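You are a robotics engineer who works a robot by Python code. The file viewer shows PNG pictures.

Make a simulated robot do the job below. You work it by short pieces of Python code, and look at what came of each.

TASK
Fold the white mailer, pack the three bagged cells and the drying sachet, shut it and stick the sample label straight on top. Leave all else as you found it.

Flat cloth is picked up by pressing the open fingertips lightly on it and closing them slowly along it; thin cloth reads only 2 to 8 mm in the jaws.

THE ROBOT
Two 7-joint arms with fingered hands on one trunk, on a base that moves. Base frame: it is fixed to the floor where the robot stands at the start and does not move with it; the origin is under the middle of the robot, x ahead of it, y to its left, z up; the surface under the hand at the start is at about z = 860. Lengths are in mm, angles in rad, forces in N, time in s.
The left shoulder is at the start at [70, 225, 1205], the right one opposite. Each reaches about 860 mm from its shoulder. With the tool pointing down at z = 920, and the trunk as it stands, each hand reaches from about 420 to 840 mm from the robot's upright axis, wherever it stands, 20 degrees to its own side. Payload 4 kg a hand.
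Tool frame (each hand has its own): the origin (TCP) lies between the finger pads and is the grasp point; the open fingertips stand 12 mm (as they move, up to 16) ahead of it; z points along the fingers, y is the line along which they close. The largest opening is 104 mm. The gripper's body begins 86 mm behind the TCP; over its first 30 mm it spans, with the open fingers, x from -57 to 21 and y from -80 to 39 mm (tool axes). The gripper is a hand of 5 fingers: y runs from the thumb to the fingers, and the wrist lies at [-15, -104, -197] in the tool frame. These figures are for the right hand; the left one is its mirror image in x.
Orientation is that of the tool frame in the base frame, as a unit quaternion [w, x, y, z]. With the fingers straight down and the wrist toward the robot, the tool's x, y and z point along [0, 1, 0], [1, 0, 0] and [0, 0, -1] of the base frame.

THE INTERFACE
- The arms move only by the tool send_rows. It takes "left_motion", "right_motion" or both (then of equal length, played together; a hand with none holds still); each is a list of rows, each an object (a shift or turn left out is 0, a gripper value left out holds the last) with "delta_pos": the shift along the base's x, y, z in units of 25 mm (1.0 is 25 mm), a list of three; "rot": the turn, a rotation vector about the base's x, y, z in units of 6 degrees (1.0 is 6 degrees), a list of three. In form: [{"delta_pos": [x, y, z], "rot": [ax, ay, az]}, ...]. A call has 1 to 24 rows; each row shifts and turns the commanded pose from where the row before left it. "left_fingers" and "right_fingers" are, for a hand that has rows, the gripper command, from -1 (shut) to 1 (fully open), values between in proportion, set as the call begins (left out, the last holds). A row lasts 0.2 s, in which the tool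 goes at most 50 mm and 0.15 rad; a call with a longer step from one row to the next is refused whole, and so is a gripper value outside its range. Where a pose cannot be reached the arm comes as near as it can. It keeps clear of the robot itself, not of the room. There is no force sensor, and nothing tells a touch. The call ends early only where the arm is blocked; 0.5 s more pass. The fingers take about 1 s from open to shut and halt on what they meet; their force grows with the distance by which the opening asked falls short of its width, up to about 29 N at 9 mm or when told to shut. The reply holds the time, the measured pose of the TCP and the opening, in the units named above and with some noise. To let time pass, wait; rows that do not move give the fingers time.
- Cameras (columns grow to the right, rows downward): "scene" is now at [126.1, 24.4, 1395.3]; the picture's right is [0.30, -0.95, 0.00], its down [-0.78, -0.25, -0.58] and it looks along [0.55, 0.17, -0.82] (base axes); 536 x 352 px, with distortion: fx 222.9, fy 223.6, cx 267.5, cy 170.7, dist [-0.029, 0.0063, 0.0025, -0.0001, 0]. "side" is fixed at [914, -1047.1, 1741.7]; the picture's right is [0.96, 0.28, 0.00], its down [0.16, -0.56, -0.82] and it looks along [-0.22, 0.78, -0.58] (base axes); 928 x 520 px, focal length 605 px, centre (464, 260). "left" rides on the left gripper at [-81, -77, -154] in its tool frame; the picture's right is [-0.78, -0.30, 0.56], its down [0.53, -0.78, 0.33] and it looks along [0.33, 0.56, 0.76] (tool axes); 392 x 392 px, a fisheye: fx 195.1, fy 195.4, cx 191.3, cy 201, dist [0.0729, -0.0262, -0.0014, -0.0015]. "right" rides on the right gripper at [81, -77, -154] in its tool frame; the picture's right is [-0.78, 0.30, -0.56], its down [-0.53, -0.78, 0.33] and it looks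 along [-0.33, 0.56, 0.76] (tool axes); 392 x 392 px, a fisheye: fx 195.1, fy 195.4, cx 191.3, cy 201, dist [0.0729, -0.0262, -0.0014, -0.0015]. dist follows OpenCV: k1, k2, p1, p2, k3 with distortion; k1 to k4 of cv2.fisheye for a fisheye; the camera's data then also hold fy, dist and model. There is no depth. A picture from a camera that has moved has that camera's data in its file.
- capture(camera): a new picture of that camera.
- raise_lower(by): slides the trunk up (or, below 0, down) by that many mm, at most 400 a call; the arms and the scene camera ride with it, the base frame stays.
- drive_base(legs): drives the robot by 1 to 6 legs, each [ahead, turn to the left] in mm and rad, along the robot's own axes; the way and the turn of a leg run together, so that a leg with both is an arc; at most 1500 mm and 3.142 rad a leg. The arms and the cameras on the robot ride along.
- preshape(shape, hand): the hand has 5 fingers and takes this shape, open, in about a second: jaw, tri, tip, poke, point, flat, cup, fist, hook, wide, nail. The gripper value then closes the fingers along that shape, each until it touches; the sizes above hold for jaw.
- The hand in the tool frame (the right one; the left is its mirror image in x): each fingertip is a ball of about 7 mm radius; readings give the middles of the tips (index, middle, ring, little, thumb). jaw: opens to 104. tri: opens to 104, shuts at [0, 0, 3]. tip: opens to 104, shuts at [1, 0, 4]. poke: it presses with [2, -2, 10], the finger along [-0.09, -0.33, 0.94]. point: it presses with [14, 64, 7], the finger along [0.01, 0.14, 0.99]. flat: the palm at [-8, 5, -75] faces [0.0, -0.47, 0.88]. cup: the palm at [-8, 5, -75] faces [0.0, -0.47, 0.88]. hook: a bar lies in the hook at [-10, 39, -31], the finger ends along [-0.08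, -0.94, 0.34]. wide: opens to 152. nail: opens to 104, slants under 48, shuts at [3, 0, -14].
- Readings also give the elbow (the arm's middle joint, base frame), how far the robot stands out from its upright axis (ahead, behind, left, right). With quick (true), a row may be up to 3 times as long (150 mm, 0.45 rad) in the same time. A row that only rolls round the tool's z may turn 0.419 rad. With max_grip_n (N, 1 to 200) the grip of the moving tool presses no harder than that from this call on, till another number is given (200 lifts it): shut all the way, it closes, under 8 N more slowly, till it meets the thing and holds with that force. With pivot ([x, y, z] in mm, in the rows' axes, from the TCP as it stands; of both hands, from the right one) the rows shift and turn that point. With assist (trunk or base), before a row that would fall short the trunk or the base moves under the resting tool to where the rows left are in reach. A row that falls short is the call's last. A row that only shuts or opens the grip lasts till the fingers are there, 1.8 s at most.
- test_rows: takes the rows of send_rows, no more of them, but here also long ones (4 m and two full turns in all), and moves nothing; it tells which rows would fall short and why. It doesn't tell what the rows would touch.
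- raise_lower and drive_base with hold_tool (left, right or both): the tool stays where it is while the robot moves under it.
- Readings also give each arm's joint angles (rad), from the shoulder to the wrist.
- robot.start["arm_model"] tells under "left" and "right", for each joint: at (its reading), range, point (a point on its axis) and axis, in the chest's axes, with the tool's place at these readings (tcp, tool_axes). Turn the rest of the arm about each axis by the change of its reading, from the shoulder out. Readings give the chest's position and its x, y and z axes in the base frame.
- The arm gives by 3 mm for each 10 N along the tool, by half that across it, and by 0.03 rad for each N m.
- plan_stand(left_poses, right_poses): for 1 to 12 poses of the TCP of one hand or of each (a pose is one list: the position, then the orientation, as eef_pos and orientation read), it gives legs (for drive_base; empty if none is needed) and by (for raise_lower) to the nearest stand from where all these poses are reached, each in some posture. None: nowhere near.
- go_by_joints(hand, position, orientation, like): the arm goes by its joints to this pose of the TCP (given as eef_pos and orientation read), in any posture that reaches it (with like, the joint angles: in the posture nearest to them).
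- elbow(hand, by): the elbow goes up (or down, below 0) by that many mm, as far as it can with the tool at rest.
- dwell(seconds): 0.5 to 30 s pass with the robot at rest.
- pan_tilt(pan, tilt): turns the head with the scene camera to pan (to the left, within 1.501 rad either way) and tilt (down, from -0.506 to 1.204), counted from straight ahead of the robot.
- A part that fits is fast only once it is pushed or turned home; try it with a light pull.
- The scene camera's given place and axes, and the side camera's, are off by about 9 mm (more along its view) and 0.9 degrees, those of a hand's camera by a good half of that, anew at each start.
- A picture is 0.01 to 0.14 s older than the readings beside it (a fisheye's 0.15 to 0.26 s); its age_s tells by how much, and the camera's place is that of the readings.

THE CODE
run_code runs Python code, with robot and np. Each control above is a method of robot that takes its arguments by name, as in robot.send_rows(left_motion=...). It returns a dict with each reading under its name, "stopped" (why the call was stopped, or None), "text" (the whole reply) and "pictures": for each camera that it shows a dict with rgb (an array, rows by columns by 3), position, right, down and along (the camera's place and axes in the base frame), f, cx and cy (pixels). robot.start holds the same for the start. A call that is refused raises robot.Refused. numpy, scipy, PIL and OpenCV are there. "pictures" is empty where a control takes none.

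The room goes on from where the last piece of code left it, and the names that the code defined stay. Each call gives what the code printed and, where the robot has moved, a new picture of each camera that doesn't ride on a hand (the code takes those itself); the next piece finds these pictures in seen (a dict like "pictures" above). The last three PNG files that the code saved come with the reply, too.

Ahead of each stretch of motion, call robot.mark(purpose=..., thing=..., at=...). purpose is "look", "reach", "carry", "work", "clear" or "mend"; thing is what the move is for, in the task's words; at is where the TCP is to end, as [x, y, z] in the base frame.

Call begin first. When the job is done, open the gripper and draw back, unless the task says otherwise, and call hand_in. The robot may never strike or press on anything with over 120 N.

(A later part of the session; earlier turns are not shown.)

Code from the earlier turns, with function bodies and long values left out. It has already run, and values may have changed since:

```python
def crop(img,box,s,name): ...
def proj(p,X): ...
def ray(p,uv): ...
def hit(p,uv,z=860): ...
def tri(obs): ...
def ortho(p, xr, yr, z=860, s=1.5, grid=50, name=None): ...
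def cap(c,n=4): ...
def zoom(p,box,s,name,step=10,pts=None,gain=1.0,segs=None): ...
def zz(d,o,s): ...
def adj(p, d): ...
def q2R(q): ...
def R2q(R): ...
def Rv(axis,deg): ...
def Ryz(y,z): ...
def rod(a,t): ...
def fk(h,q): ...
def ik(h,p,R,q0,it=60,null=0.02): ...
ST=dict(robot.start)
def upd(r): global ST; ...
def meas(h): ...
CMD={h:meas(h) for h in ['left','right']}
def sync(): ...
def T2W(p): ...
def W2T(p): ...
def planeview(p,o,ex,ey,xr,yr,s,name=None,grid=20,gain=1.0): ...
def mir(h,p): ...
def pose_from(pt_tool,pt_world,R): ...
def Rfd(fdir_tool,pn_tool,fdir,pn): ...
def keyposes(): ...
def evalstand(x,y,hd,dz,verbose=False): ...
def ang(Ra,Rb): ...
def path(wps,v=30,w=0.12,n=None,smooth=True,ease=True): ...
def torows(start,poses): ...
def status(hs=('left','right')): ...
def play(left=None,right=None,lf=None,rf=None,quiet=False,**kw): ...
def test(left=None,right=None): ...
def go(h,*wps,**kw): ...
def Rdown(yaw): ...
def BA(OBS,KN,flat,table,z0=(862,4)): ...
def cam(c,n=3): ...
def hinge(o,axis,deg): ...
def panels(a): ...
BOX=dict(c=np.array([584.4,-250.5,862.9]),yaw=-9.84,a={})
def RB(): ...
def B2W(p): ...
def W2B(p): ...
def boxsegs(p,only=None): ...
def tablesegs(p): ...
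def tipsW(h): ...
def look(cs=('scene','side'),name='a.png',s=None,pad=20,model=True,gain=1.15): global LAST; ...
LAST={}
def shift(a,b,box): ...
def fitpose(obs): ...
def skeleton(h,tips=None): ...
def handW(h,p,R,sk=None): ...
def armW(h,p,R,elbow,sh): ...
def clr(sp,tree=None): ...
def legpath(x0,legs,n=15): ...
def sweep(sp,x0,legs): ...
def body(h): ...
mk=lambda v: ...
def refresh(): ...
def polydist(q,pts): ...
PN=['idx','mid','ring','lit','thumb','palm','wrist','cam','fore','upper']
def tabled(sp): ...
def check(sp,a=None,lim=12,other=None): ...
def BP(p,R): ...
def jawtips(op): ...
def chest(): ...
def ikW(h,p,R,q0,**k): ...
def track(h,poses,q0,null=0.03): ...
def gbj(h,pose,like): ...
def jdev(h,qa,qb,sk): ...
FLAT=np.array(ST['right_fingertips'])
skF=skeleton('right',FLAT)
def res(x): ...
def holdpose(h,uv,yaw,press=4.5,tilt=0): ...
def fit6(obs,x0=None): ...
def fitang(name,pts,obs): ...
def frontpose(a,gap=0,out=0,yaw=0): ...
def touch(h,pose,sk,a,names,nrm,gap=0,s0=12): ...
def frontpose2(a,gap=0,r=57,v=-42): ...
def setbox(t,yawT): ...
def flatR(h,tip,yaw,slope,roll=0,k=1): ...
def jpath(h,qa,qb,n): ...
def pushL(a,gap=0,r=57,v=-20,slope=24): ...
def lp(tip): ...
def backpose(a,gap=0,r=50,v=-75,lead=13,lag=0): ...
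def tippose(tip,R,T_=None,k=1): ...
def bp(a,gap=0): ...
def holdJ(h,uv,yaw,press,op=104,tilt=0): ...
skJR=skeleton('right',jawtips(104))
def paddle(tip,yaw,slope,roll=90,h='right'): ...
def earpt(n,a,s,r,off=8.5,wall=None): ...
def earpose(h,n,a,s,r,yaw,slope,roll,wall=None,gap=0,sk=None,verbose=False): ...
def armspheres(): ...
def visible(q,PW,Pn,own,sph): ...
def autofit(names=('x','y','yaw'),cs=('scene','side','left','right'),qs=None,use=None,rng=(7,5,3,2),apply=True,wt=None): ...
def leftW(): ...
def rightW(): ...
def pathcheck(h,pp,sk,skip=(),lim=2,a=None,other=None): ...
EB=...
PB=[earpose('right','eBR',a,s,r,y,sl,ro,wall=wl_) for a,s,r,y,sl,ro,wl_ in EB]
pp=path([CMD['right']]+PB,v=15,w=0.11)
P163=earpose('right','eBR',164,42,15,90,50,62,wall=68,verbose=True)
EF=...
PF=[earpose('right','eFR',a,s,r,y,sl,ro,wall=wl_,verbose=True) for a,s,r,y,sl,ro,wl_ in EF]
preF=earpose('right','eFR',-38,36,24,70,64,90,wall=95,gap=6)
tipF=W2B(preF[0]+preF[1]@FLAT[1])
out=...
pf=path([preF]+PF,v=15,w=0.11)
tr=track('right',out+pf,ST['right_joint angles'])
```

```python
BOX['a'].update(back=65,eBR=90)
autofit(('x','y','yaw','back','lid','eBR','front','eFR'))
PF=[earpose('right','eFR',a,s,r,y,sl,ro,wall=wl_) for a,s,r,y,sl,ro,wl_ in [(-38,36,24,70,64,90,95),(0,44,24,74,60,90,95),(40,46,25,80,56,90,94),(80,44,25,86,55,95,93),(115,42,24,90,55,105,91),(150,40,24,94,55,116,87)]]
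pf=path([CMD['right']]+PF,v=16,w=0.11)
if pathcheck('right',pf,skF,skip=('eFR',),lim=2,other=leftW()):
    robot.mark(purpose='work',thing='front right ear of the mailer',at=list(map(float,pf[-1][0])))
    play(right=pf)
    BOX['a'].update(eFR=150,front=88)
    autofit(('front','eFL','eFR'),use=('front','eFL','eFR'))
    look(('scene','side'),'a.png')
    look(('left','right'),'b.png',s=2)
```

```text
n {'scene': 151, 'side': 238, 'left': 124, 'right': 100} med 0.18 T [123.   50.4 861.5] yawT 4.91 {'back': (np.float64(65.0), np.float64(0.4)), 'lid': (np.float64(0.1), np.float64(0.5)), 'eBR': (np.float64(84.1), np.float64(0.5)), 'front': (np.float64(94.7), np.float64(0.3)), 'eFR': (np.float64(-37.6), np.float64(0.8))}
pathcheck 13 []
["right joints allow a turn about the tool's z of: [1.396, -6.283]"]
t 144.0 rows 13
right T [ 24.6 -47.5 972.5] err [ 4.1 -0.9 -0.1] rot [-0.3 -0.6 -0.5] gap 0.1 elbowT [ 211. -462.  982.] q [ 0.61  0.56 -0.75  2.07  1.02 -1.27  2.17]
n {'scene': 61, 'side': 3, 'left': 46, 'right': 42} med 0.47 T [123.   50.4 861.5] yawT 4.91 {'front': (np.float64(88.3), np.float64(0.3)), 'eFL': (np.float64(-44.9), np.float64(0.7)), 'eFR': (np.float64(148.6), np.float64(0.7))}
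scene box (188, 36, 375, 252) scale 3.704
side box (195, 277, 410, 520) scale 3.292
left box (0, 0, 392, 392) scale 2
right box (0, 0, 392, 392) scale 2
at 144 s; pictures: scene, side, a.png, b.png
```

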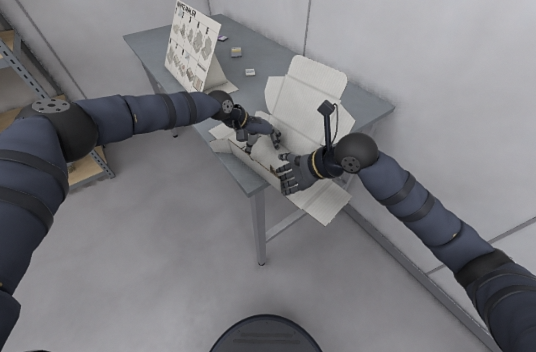

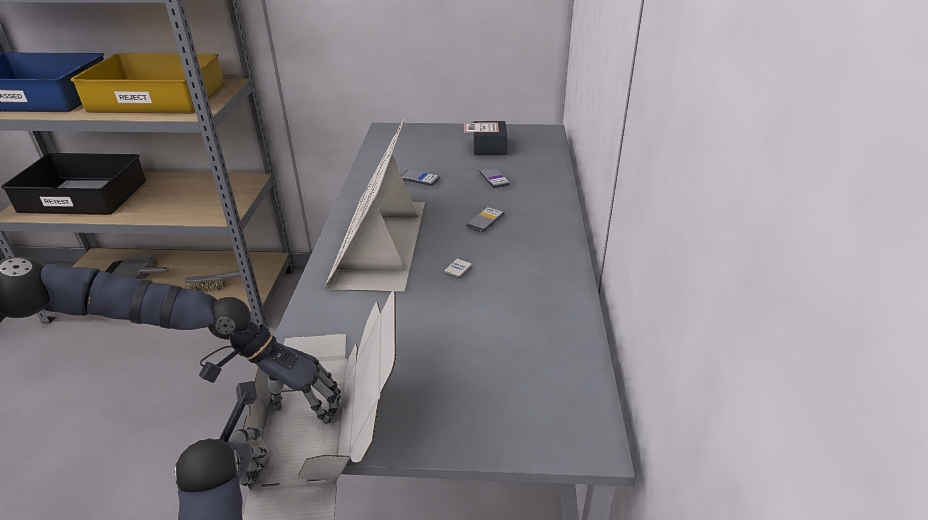

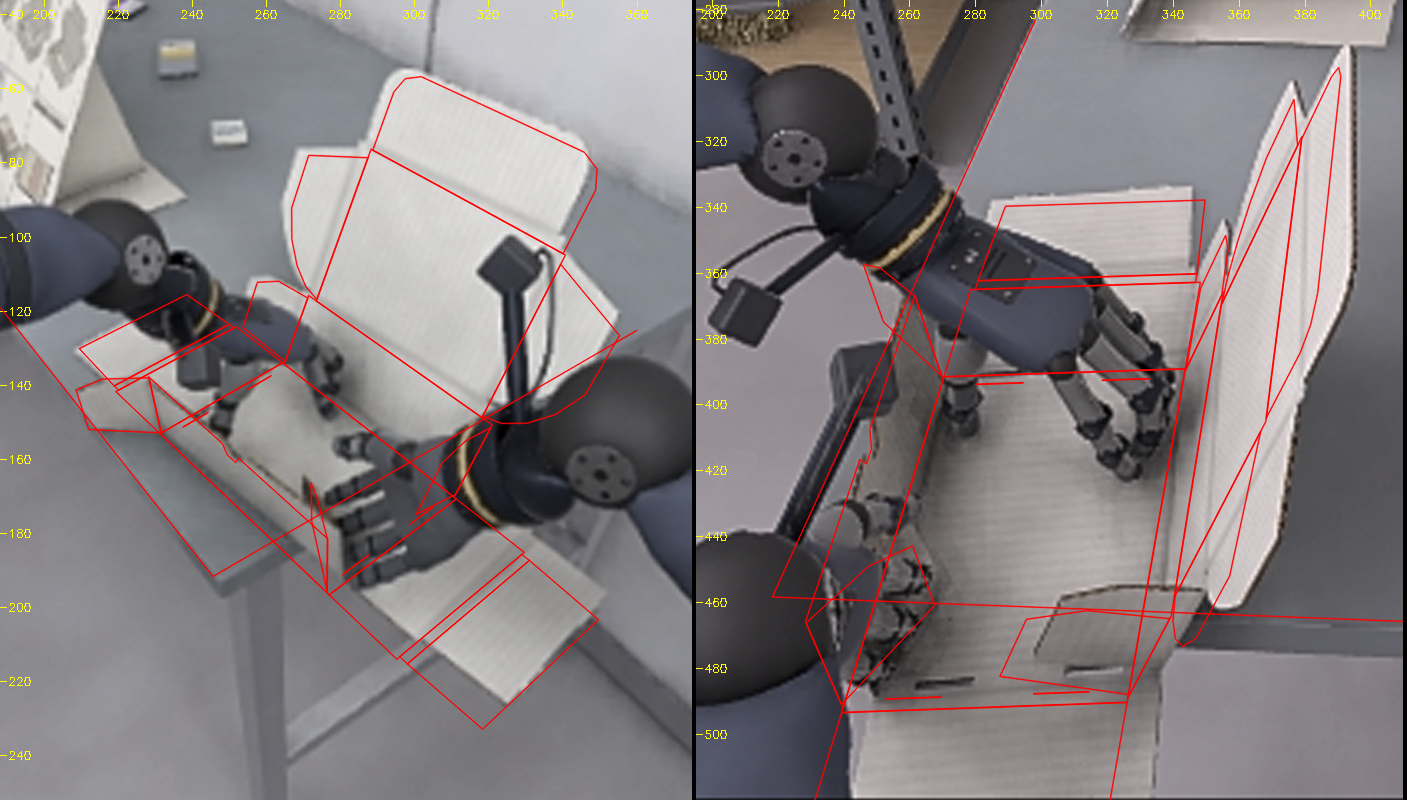

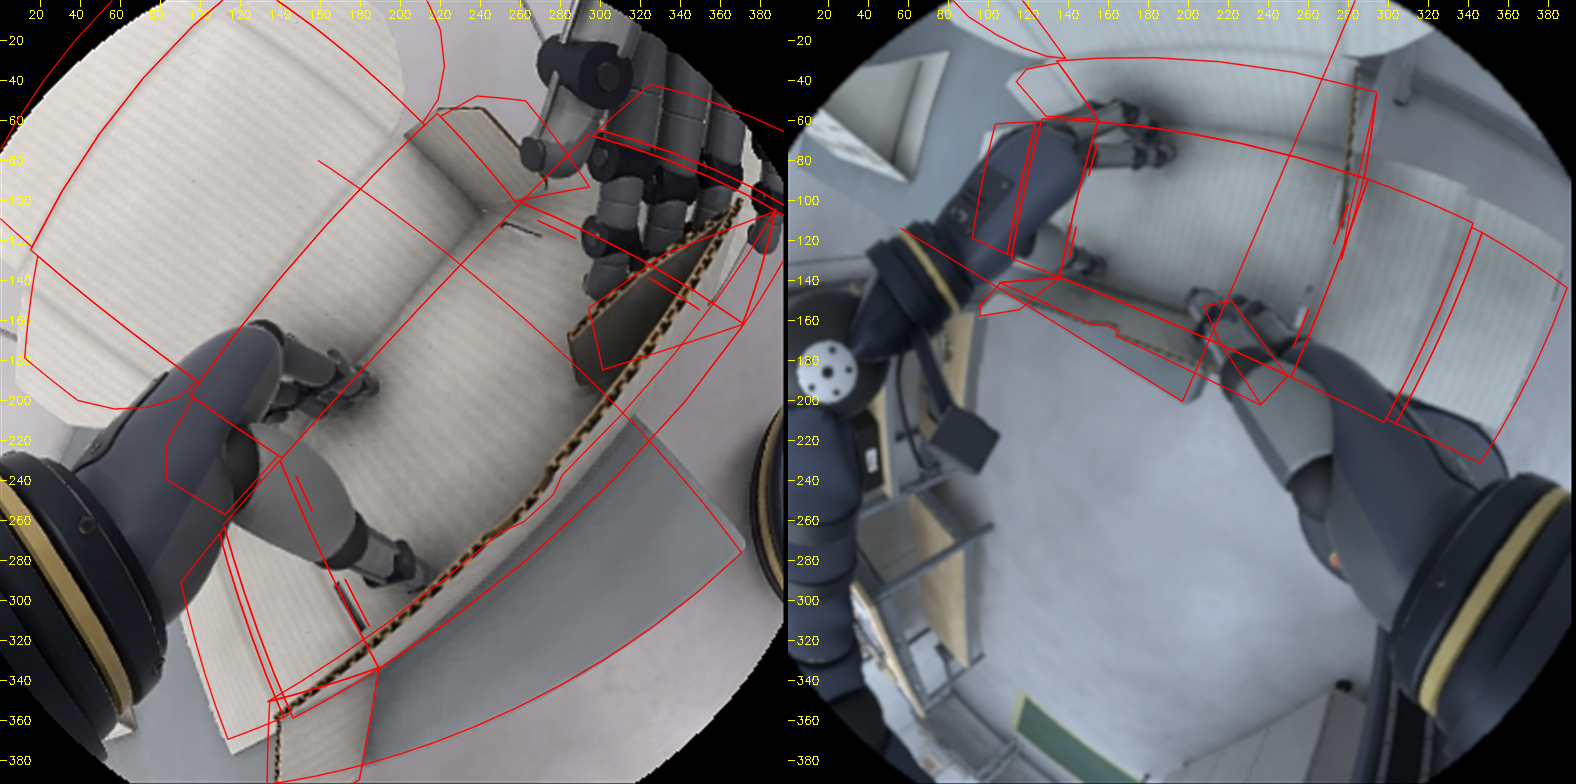

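```python
qs=dict(LAST)
x=fitpose([(qs['scene'],{'iRF':(325,226),'iRB':(352,196)}),(qs['side'],{'iLB':(345.5,333.5),'iLF':(284.5,338),'sRF':(270.5,484.3),'sRB':(316,480.5)})]); BOX['c'][:2]=x[:2]; BOX['yaw']=x[2]
BOX['a'].update(front=80,eFL=-36,eFR=150)
autofit(('x','y','yaw','back','eBR','front','eFR','eFL'),qs=qs)
look(('left','right'),'b.png',s=2)
status()
```

```text
rms 0.81 T [130.1  59.2   0. ] yawT 8.87
n {'scene': 201, 'side': 187, 'left': 115, 'right': 122} med 0.15 T [130.7  58.  861.5] yawT 8.83 {'back': (np.float64(64.8), np.float64(0.1)), 'eBR': (np.float64(84.1), np.float64(0.5)), 'front': (np.float64(81.5), np.float64(0.3)), 'eFR': (np.float64(154.1), np.float64(0.7)), 'eFL': (np.float64(-38.4), np.float64(0.8))}
left box (0, 0, 392, 392) scale 2
right box (0, 0, 392, 392) scale 2
left T [125.2  98.6 872.6] err [3.3 1.8 7.7] rot [ 0.4 -0.1 -0.1] gap 93.7 elbowT [-265.   71. 1174.] q [ 1.48  0.33 -1.9   1.11  2.   -0.6  -0.55]
right T [ 24.6 -47.5 972.5] err [ 4.1 -0.9 -0.1] rot [-0.3 -0.6 -0.5] gap 0.1 elbowT [ 211. -462.  982.] q [ 0.61  0.56 -0.75  2.07  1.02 -1.27  2.17]
at 144 s; pictures: b.png
```

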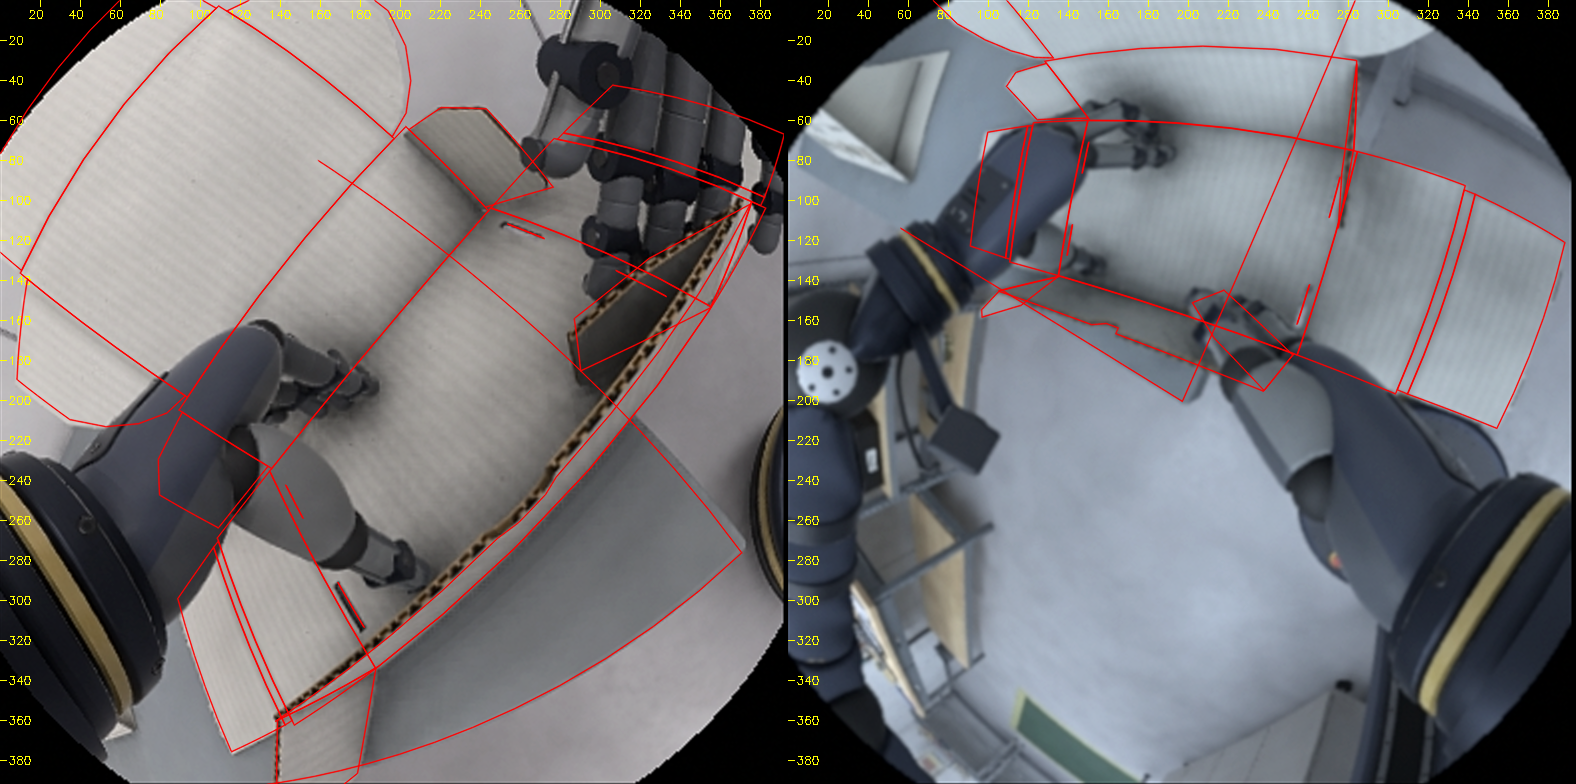

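```python
print(check(handW('right',*CMD['right'],skF),lim=6),check(rightW(),lim=6))
b=rightW(); bb=W2B(b[:,:3]); d=polydist(panels(BOX['a'])['eFR'],bb)-b[:,3]-1.5
for k in range(5): 
    i=np.where(b[:,4]==k)[0]; j=i[d[i].argmin()]; print(PN[k],d[j].round(1),bb[j].round())
for du in (4,6,8,10):
    P=(CMD['right'][0]-RB()@[du,0,0],CMD['right'][1])
    print(du,check(handW('right',*P,skF),dict(front=72,eFR=154),lim=3))
```

```text
['front:ring -3.1', 'eFR:ring -7.1'] ['front:ring 2.6', 'eFR:mid -1.0']
idx 4.0 [-46. -72.  47.]
mid -1.0 [-54. -83.  25.]
ring -0.2 [ -63. -105.   21.]
lit 15.9 [ -81. -132.   34.]
thumb 31.9 [-39. -74. 100.]
4 ['front:ring -3.5', 'eFR:ring -7.4']
6 ['front:ring -5.4', 'eFR:mid -8.3']
8 ['front:ring -7.3', 'eFR:mid -7.3']
10 ['front:ring -7.8', 'eFR:ring -8.7']
at 144 s; pictures: none, as the robot has not moved
```

```python
P2=earpose('right','eFR',154,38,26,94,55,92,wall=70,gap=-3.5,verbose=True)
print(W2B(P2[0]+P2[1]@FLAT[1]).round(),W2B(CMD['right'][0]+CMD['right'][1]@FLAT[1]).round())
pp=path([CMD['right'],P2],v=12,w=0.12)
pathcheck('right',pp,skF,skip=('eFR',),a=dict(front=72),other=leftW())
robot.mark(purpose='work',thing='front right ear and front wall of the mailer',at=list(map(float,P2[0])))
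play(right=pp)
BOX['a'].update(front=73)
autofit(('x','y','yaw','front','eFR'),rng=(9,6,4,2))
look(('left','right'),'b.png',s=2)
```

```text
eFR 154 contact idx [-61. -63.  54.] ['eFR:idx -3.5']
[-59. -77.  32.] [-59. -81.  25.]
pathcheck 5 []
["right joints allow a turn about the tool's z of: [2.269, -4.014]"]
t 146.2 rows 5
right T [ 13.  -72.8 963.1] err [-1.   1.5  1.6] rot [ 0.2  0.1 -0.3] gap 0.1 elbowT [ 234. -454. 1005.] q [ 0.71  0.59 -0.82  2.02  1.18 -1.32  1.7 ]
n {'scene': 193, 'side': 201, 'left': 126, 'right': 110} med 0.15 T [130.1  58.  861.5] yawT 8.64 {'front': (np.float64(81.5), np.float64(0.2)), 'eFR': (np.float64(165.7), np.float64(0.8))}
left box (0, 0, 392, 392) scale 2
right box (0, 0, 392, 392) scale 2
at 146 s; pictures: scene, side, b.png
```

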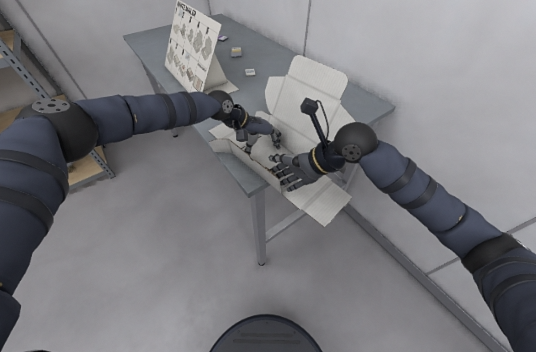

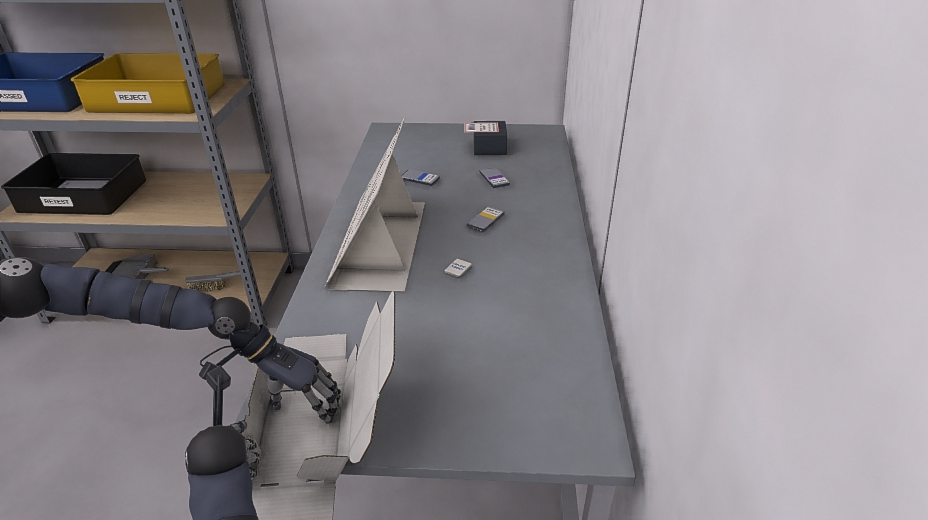

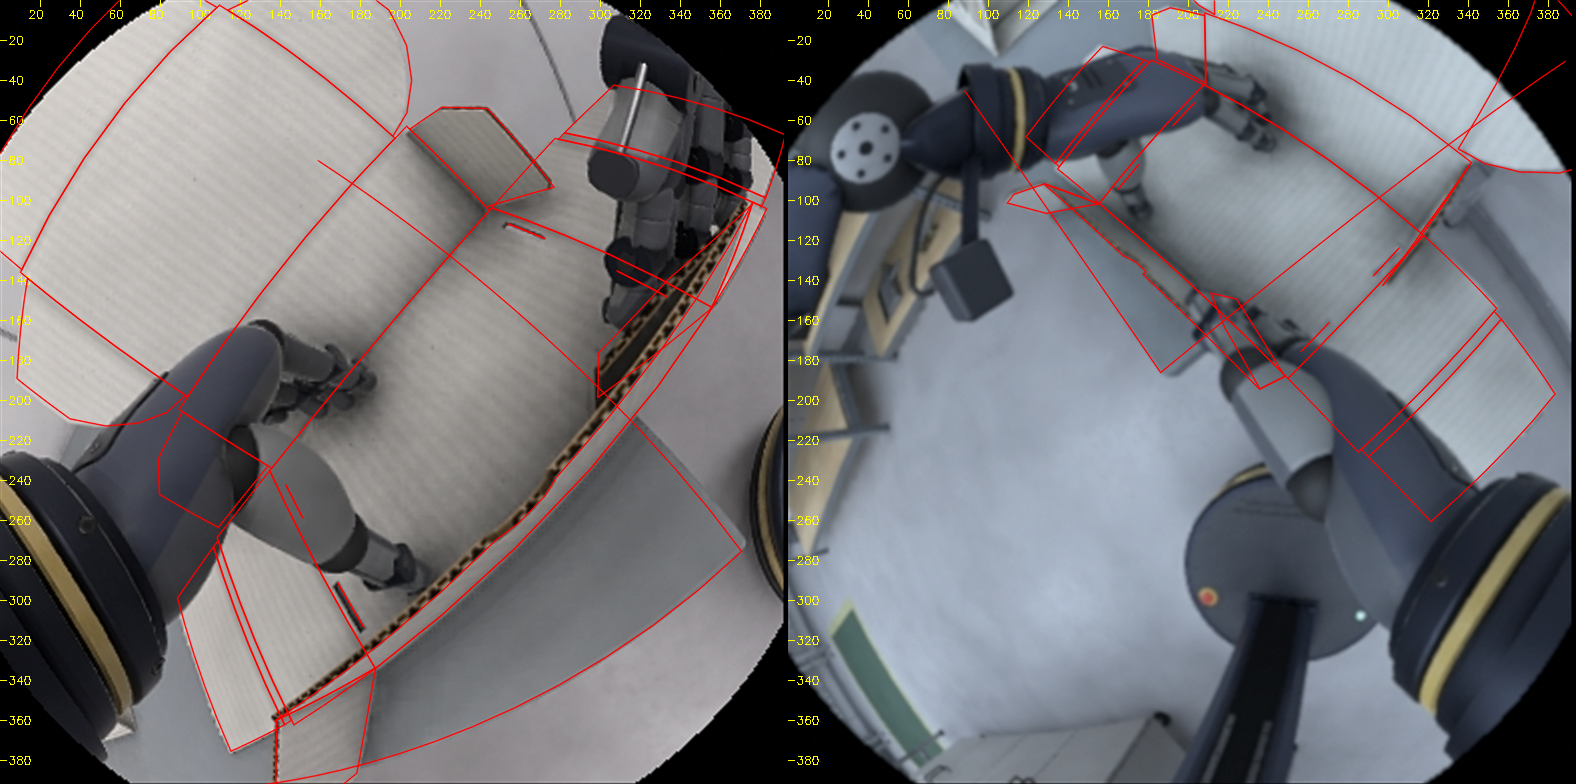

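```python
out=path([CMD['right'],paddle([-32,-88,34],92,54,90),paddle([-5,-118,42],90,50,80),paddle([0,-175,52],90,40,60),paddle([0,-235,58],90,28,35)],v=28,w=0.13)
pathcheck('right',out,skF,a=dict(eFR=88,front=86),lim=3,other=leftW())
test(right=out)
```

```text
pathcheck 11 [(0, ['eFR:ring -7.3']), (1, ['eFR:mid -9.8']), (2, ['eFR:mid -8.0'])]
every row is in reach
right fingertips at the last pose, as now bent (base frame): [[496.0, -689.0, 933.0], [513.0, -677.0, 919.0], [534.0, -685.0, 911.0], [558.0, -709.0, 907.0], [484.0, -730.0, 966.0]]
at 146 s; pictures: scene, side
```

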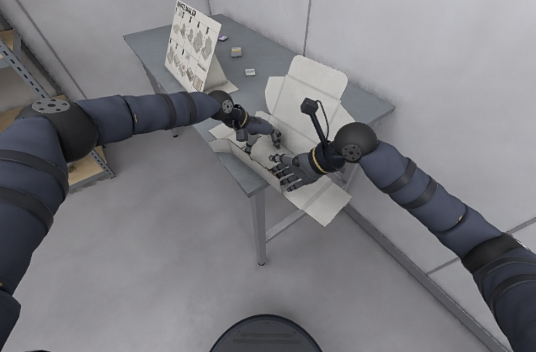

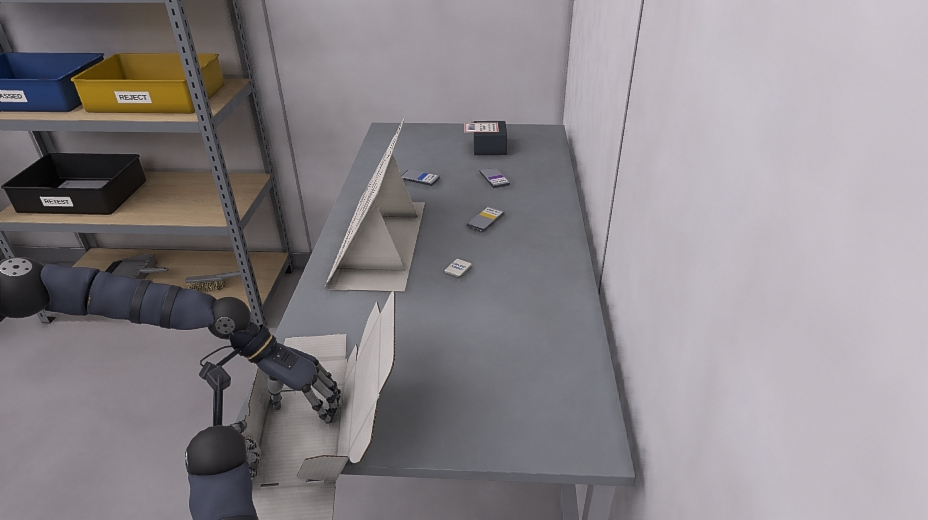

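```python
out=path([CMD['right'],paddle([-36,-76,38],92,54,90),paddle([-14,-80,58],90,52,84),paddle([-5,-100,92],90,48,70),paddle([0,-150,100],90,40,50)],v=28,w=0.13)
if pathcheck('right',out[3:],skF,a=dict(eFR=88,front=86),lim=3,other=leftW()) or True:
    robot.mark(purpose='clear',thing='front right ear of the mailer',at=list(map(float,out[-1][0])))
    play(right=out)
BOX['a'].update(eFR=95,front=85)
autofit(('x','y','yaw','front','eFR','back','eBR'),rng=(12,9,6,4,2))
look(('scene','side'),'a.png')
look(('left','right'),'b.png',s=2)
```

```text
pathcheck 5 []
["right joints allow a turn about the tool's z of: [2.269, -3.665]"]
t 148.5 rows 8
right T [  97.  -181.2  976.4] err [-1.   1.5  0.1] rot [ 0.2  0.  -0.1] gap 0.1 elbowT [ 265. -584. 1065.] q [ 0.58  1.03 -0.64  2.23  1.37 -1.14  0.9 ]
n {'scene': 247, 'side': 212, 'left': 135, 'right': 174} med 0.23 T [130.2  57.9 861.5] yawT 8.69 {'front': (np.float64(83.1), np.float64(0.3)), 'eFR': (np.float64(95.5), np.float64(0.8)), 'back': (np.float64(65.1), np.float64(0.1)), 'eBR': (np.float64(85.0), np.float64(0.6))}
scene box (186, 34, 373, 245) scale 3.791
side box (213, 270, 412, 520) scale 3.2
left box (0, 0, 392, 392) scale 2
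right box (0, 0, 392, 392) scale 2
at 149 s; pictures: scene, side, a.png, b.png
```

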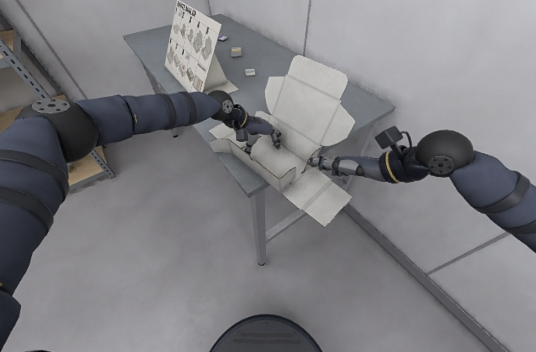

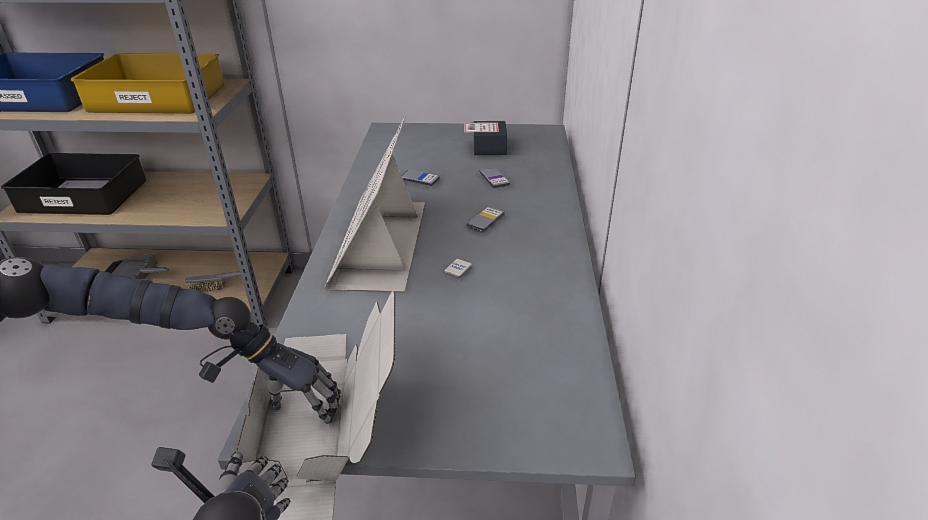

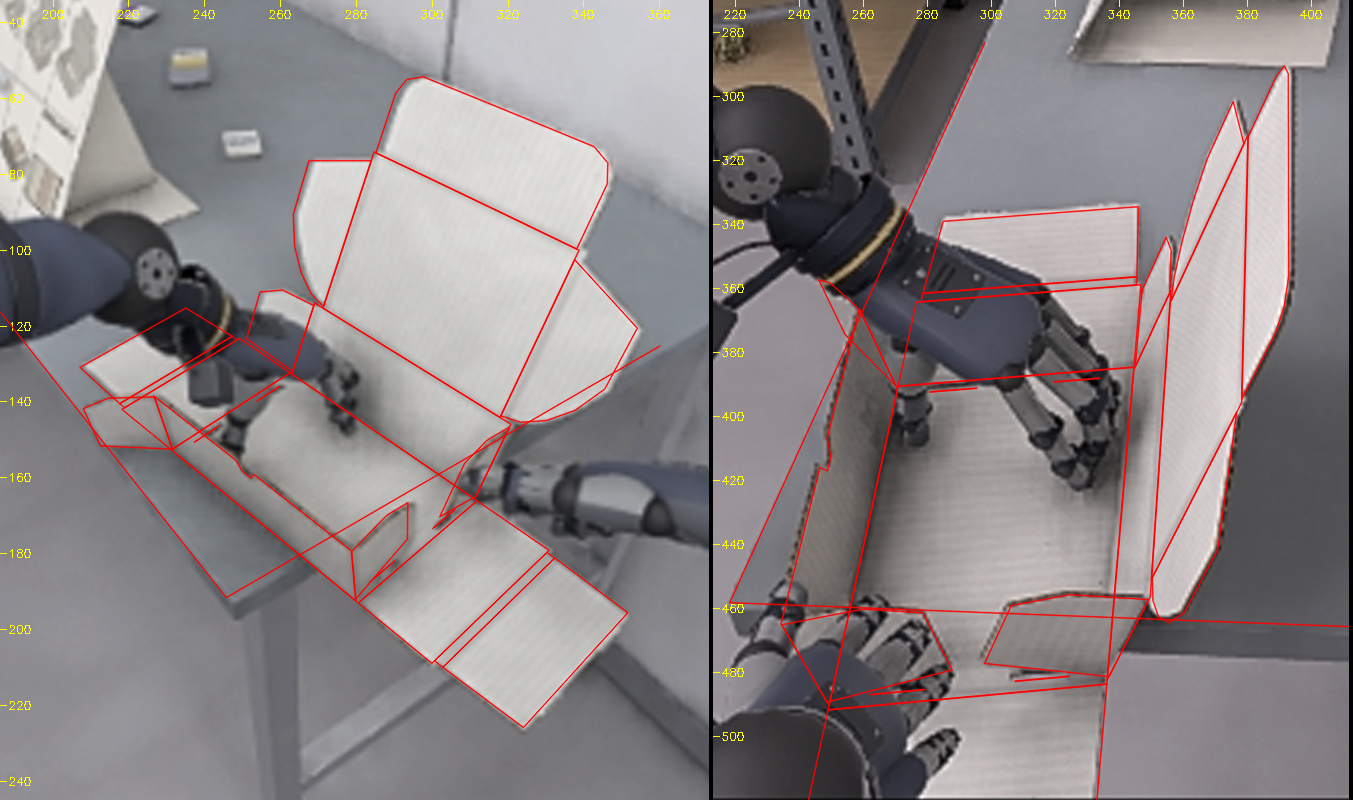

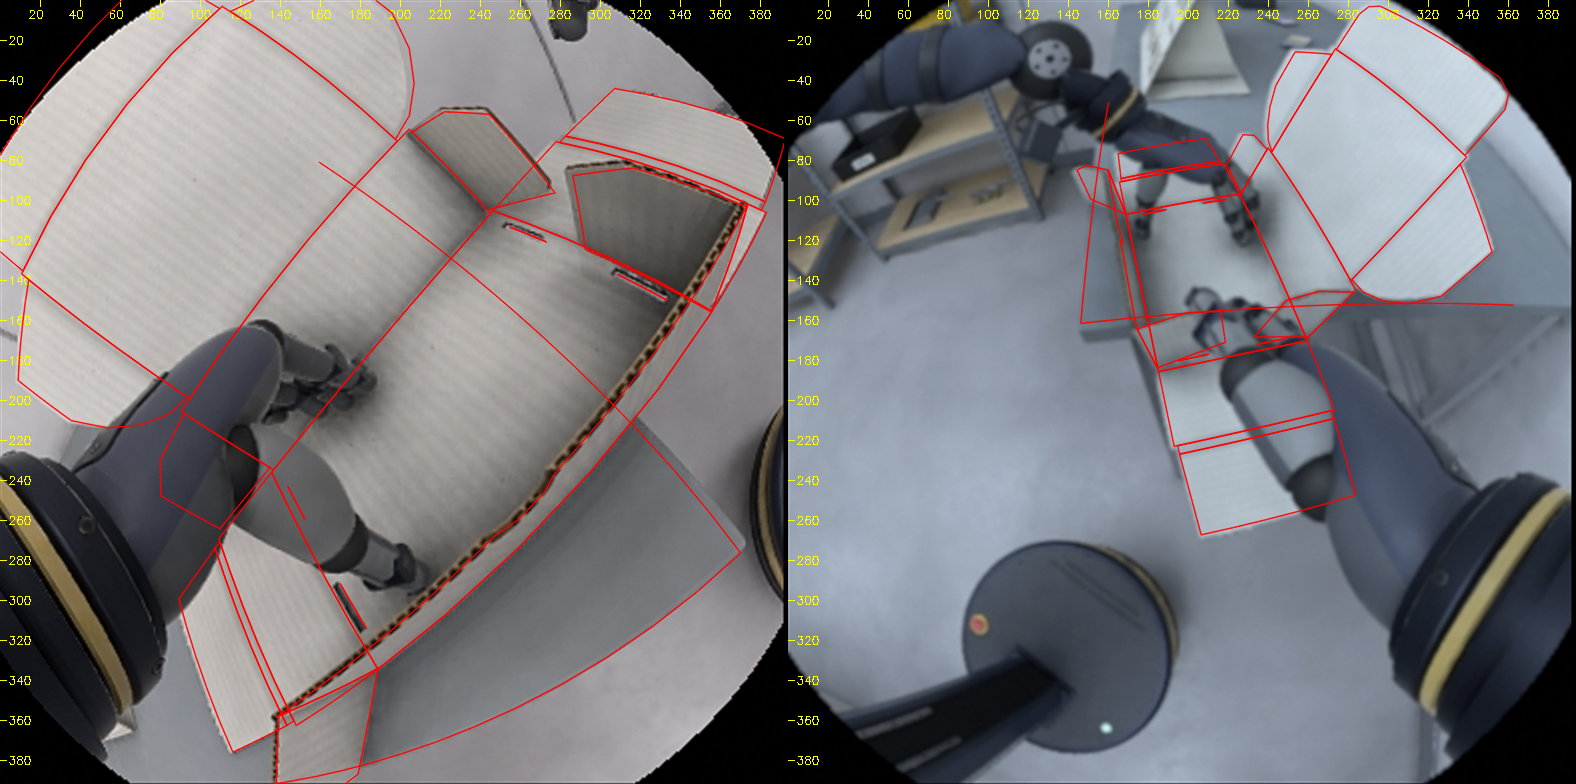

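```python
def jp(v,w,phi,op=50,u0=-12,h='right',k=1):
    """jaw across a side wall; fingertip k at (v,w); phi: pitch of the tool's z below the level"""
    sg=1 if h=='right' else -1; f=np.radians(phi); R=Ryz(np.array([0,sg*np.sin(f),np.cos(f)]),np.array([0,sg*np.cos(f),-np.sin(f)]))
    t=jawtips(op)*[sg,1,1]; p=np.array([0,sg*v,w])-R@t[k]; p[0]=u0
    return BP(p,R)
sk50=skeleton('right',jawtips(50))
def vw(h,P,op):
    t=jawtips(op)*([1,1,1] if h=='right' else [-1,1,1]); return W2B(P[0]+t@P[1].T).round()[[1,4]].tolist()
L=118
arc=[(-111-L*np.cos(np.radians(a))-8.5*np.sin(np.radians(a)),L*np.sin(np.radians(a))-8.5*np.cos(np.radians(a)),ph_) for a,ph_ in ((0,8),(15,8),(30,10),(45,14),(60,19),(75,25),(88,32))]
seq=[(-275,-14,10),(-240,-15,8)]+arc+[(-95,112,42),(-74,100,52),(-62,82,61),(-60,60,72),(-66,42,82)]
pp=path([jp(*s) for s in seq],v=25)
P0=flatR('right',[0,-285,40],90,14,10)
pa=path([CMD['right'],flatR('right',[0,-225,85],90,26,25),P0],v=35)
print('jaw tips if preshaped at P0',vw('right',P0,104),(RB().T@P0[1]).round(2))
full=pa+path([P0,jp(*seq[0])])+pp
tr=track('right',full,ST['right_joint angles'])
for P,t in list(zip(full,tr))[::2]: print(vw('right',P,50),t[0].round(2),round(t[1],1),round(t[4],2),W2T(t[3][3]).round(),[s for s in check(handW('right',*P,sk50),other=leftW(),lim=6) if s[:2] not in('iR','oR','sR')])
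test(right=full)
```

```text
jaw tips if preshaped at P0 [[-9.0, -319.0, 0.0], [-31.0, -429.0, -40.0]] [[-0.98  0.1  -0.14]
 [ 0.04  0.92  0.38]
 [ 0.17  0.37 -0.91]]
[[-49.0, -220.0, 93.0], [-83.0, -272.0, 112.0]] [ 0.55  1.08 -0.63  2.25  1.37 -1.1   0.83] 0.0 0.26 [ 264. -599. 1073.] []
[[-37.0, -258.0, 74.0], [-68.0, -315.0, 81.0]] [ 0.31  1.31 -0.57  2.33  1.37 -0.79  0.55] 0.0 0.19 [ 256. -662. 1122.] []
[[-27.0, -296.0, 45.0], [-51.0, -356.0, 40.0]] [ 0.06  1.56 -0.61  2.33  1.4  -0.33  0.2 ] 0.0 0.18 [ 250. -692. 1194.] []
[[-15.0, -333.0, 1.0], [-34.0, -393.0, -17.0]] [-0.08  1.64 -0.8   2.23  0.92  0.14  0.31] 0.0 0.28 [ 249. -695. 1214.] []
[[-11.0, -338.0, -13.0], [-28.0, -397.0, -37.0]] [-0.07  1.59 -0.89  2.16  0.94  0.3   0.17] 0.0 0.36 [ 247. -697. 1198.] []
[[-8.0, -321.0, -11.0], [-25.0, -372.0, -49.0]] [-0.09  1.46 -0.93  2.03  0.87  0.53  0.11] 0.0 0.48 [ 241. -698. 1155.] []
[[-6.0, -305.0, -11.0], [-21.0, -347.0, -59.0]] [-0.08  1.3  -0.95  1.87  0.75  0.76  0.11] 0.0 0.64 [ 228. -694. 1103.] []
[[-4.0, -291.0, -11.0], [-17.0, -321.0, -68.0]] [-0.05  1.12 -0.96  1.68  0.64  0.99  0.13] 0.0 0.83 [ 210. -679. 1048.] []
[[-2.0, -278.0, -13.0], [-13.0, -294.0, -76.0]] [ 0.01  0.92 -0.97  1.45  0.54  1.23  0.15] 0.0 0.78 [ 187. -649.  995.] []
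[[-1.0, -263.0, -15.0], [-12.0, -275.0, -79.0]] [ 0.06  0.84 -0.97  1.36  0.51  1.29  0.17] 0.0 0.72 [ 178. -630.  975.] []
[[-1.0, -228.0, 1.0], [-12.0, -239.0, -63.0]] [ 0.1   0.8  -0.96  1.38  0.51  1.22  0.16] 0.0 0.79 [ 177. -613.  967.] []
[[-1.0, -218.0, 49.0], [-12.0, -231.0, -14.0]] [ 0.09  0.9  -0.91  1.61  0.58  1.05  0.12] 0.0 0.9 [ 193. -633.  992.] []
[[-1.0, -190.0, 88.0], [-12.0, -210.0, 26.0]] [ 0.11  0.98 -0.86  1.82  0.67  0.77  0.08] 0.0 0.69 [ 210. -640. 1014.] []
[[-1.0, -147.0, 113.0], [-12.0, -176.0, 55.0]] [ 0.19  0.98 -0.8   1.97  0.78  0.4   0.03] 0.0 0.54 [ 220. -627. 1018.] []
[[-1.0, -102.0, 114.0], [-12.0, -145.0, 65.0]] [ 0.28  0.87 -0.7   2.04  0.86 -0.08 -0.02] 0.0 0.48 [ 217. -594.  998.] []
[[-1.0, -74.0, 100.0], [-12.0, -126.0, 61.0]] [ 0.39  0.74 -0.66  2.03  0.82 -0.5   0.02] 0.0 0.49 [ 214. -548.  981.] []
[[-1.0, -61.0, 73.0], [-12.0, -120.0, 47.0]] [ 0.54  0.67 -0.72  1.97  0.81 -0.8   0.08] 0.0 0.54 [ 221. -505.  986.] []
[[-1.0, -63.0, 48.0], [-12.0, -127.0, 37.0]] [ 0.67  0.61 -0.8   1.91  0.84 -1.05  0.11] 0.0 0.61 [ 228. -468.  998.] []
every row is in reach
right fingertips at the last pose, as now bent (base frame): [[410.0, -474.0, 944.0], [426.0, -456.0, 941.0], [450.0, -456.0, 944.0], [480.0, -474.0, 947.0], [398.0, -524.0, 961.0]]
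at 149 s; pictures: scene, side
```

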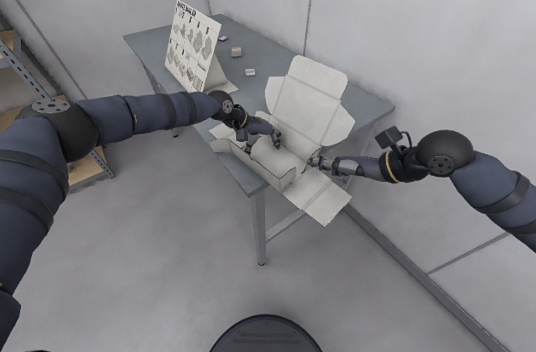

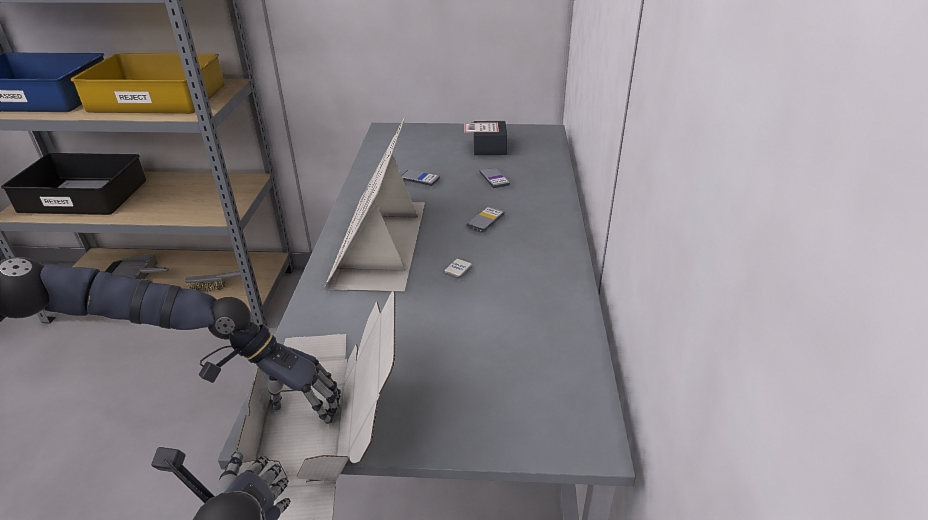

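```python
print(check(handW('right',*meas('right'),skJR),lim=15))
pa=path([CMD['right'],jp(-262,62,42),jp(-284,12,18),jp(-274,-15,9),jp(-240,-16,8)],v=40,w=0.14)
pl=path([jp(-240,-16,8)]+[jp(*s) for s in arc],v=24,w=0.1)
ok=pathcheck('right',pa,sk50,lim=3,other=leftW())
for P in pa: print(vw('right',P,50)[0],end=' ')
r=test(right=pa+pl)
if ok:
    robot.mark(purpose='reach',thing='right side flap of the mailer',at=list(map(float,pa[-1][0])))
    upd(robot.preshape(shape='jaw',hand='right'))
    play(right=pa,rf=2*50/104-1)
    print(ST['right_fingertips'])
    look(('scene','right'),'a.png')
```

```text
[]
pathcheck 15 [(14, ['iR:mid -3.6'])]
[-45.0, -213.0, 97.0] [-34.0, -218.0, 99.0] [-25.0, -224.0, 98.0] [-17.0, -230.0, 96.0] [-10.0, -236.0, 92.0] [-5.0, -242.0, 87.0] [-2.0, -248.0, 81.0] [-0.0, -254.0, 74.0] [-1.0, -259.0, 66.0] [-1.0, -266.0, 56.0] [-1.0, -274.0, 41.0] [-1.0, -282.0, 22.0] [-1.0, -282.0, -3.0] [-1.0, -263.0, -16.0] [-1.0, -240.0, -16.0] every row is in reach
right fingertips at the last pose, as now bent (base frame): [[450.0, -577.0, 1050.0], [467.0, -560.0, 1056.0], [490.0, -559.0, 1051.0], [518.0, -570.0, 1032.0], [437.0, -624.0, 1028.0]]
at 149 s; pictures: scene, side
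```

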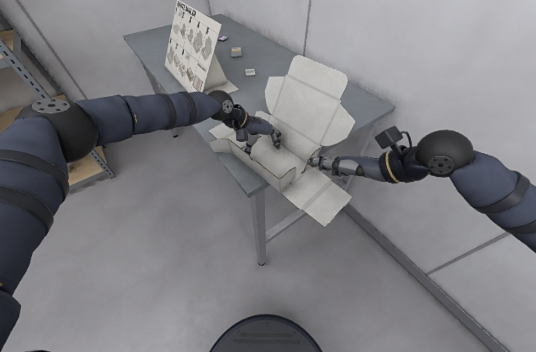

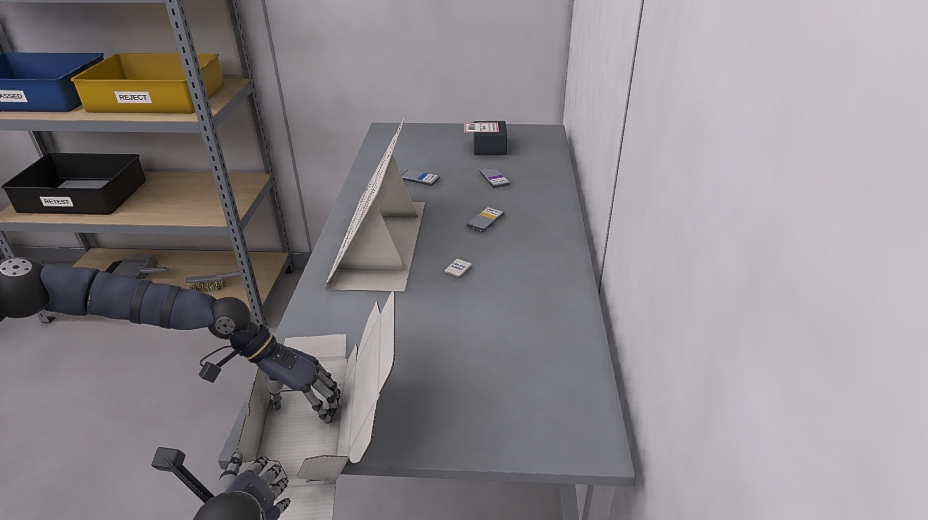

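```python
pa=path([CMD['right'],jp(-262,62,42),jp(-286,10,18),jp(-276,-21,9),jp(-240,-22,8)]+[jp(*s) for s in arc[:4]],v=30,w=0.14)
ok=pathcheck('right',pa[:14],sk50,lim=2,other=leftW())
for P in pa: print(vw('right',P,50)[0],end=' ')
if ok:
    robot.mark(purpose='work',thing='right side flap of the mailer',at=list(map(float,pa[-1][0])))
    upd(robot.preshape(shape='jaw',hand='right'))
    play(right=pa,rf=2*50/104-1)
    print(ST['right_fingertips'])
    BOX['a'].update(oR=42,sR=4,iR=4)
    autofit(('x','y','yaw','oR','iR'),rng=(12,9,6,4,2))
    look(('scene','side'),'a.png')
    look(('left','right'),'b.png',s=2)
```

```text
pathcheck 14 []
[-45.0, -212.0, 97.0] [-34.0, -218.0, 99.0] [-25.0, -224.0, 98.0] [-17.0, -229.0, 96.0] [-10.0, -235.0, 92.0] [-5.0, -241.0, 87.0] [-2.0, -247.0, 81.0] [-1.0, -254.0, 73.0] [-1.0, -260.0, 65.0] [-1.0, -267.0, 55.0] [-1.0, -276.0, 38.0] [-1.0, -284.0, 18.0] [-1.0, -283.0, -9.0] [-1.0, -266.0, -22.0] [-1.0, -236.0, -20.0] [-1.0, -228.0, 9.0] [-1.0, -223.0, 39.0] [-1.0, -210.0, 65.0] [-1.0, -200.0, 77.0] ["right joints allow a turn about the tool's z of: [1.571, -3.665]"]
t 153.8 rows 19
right T [ 150.1 -155.3  909.3] err [-0.8  1.7 -0.4] rot [-0.3  0.   0.1] gap 50.2 elbowT [ 132. -652.  954.] q [-0.18  0.71 -0.39  1.76  0.09  0.75  0.51]
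[[6.4, 32.1, 4.1], [-11.0, 31.9, 3.7], [-28.6, 33.1, 0.5], [-41.8, 34.8, -11.9], [0.4, -33.1, 2.8]]
n {'scene': 258, 'side': 286, 'left': 131, 'right': 63} med 0.18 T [130.4  58.3 861.5] yawT 8.54 {'oR': (np.float64(43.2), np.float64(0.5)), 'iR': (np.float64(4.2), np.float64(1.0))}
scene box (187, 34, 373, 214) scale 4.444
side box (203, 270, 412, 520) scale 3.2
left box (0, 0, 392, 392) scale 2
right box (0, 0, 392, 392) scale 2
at 154 s; pictures: scene, side, a.png, b.png
```

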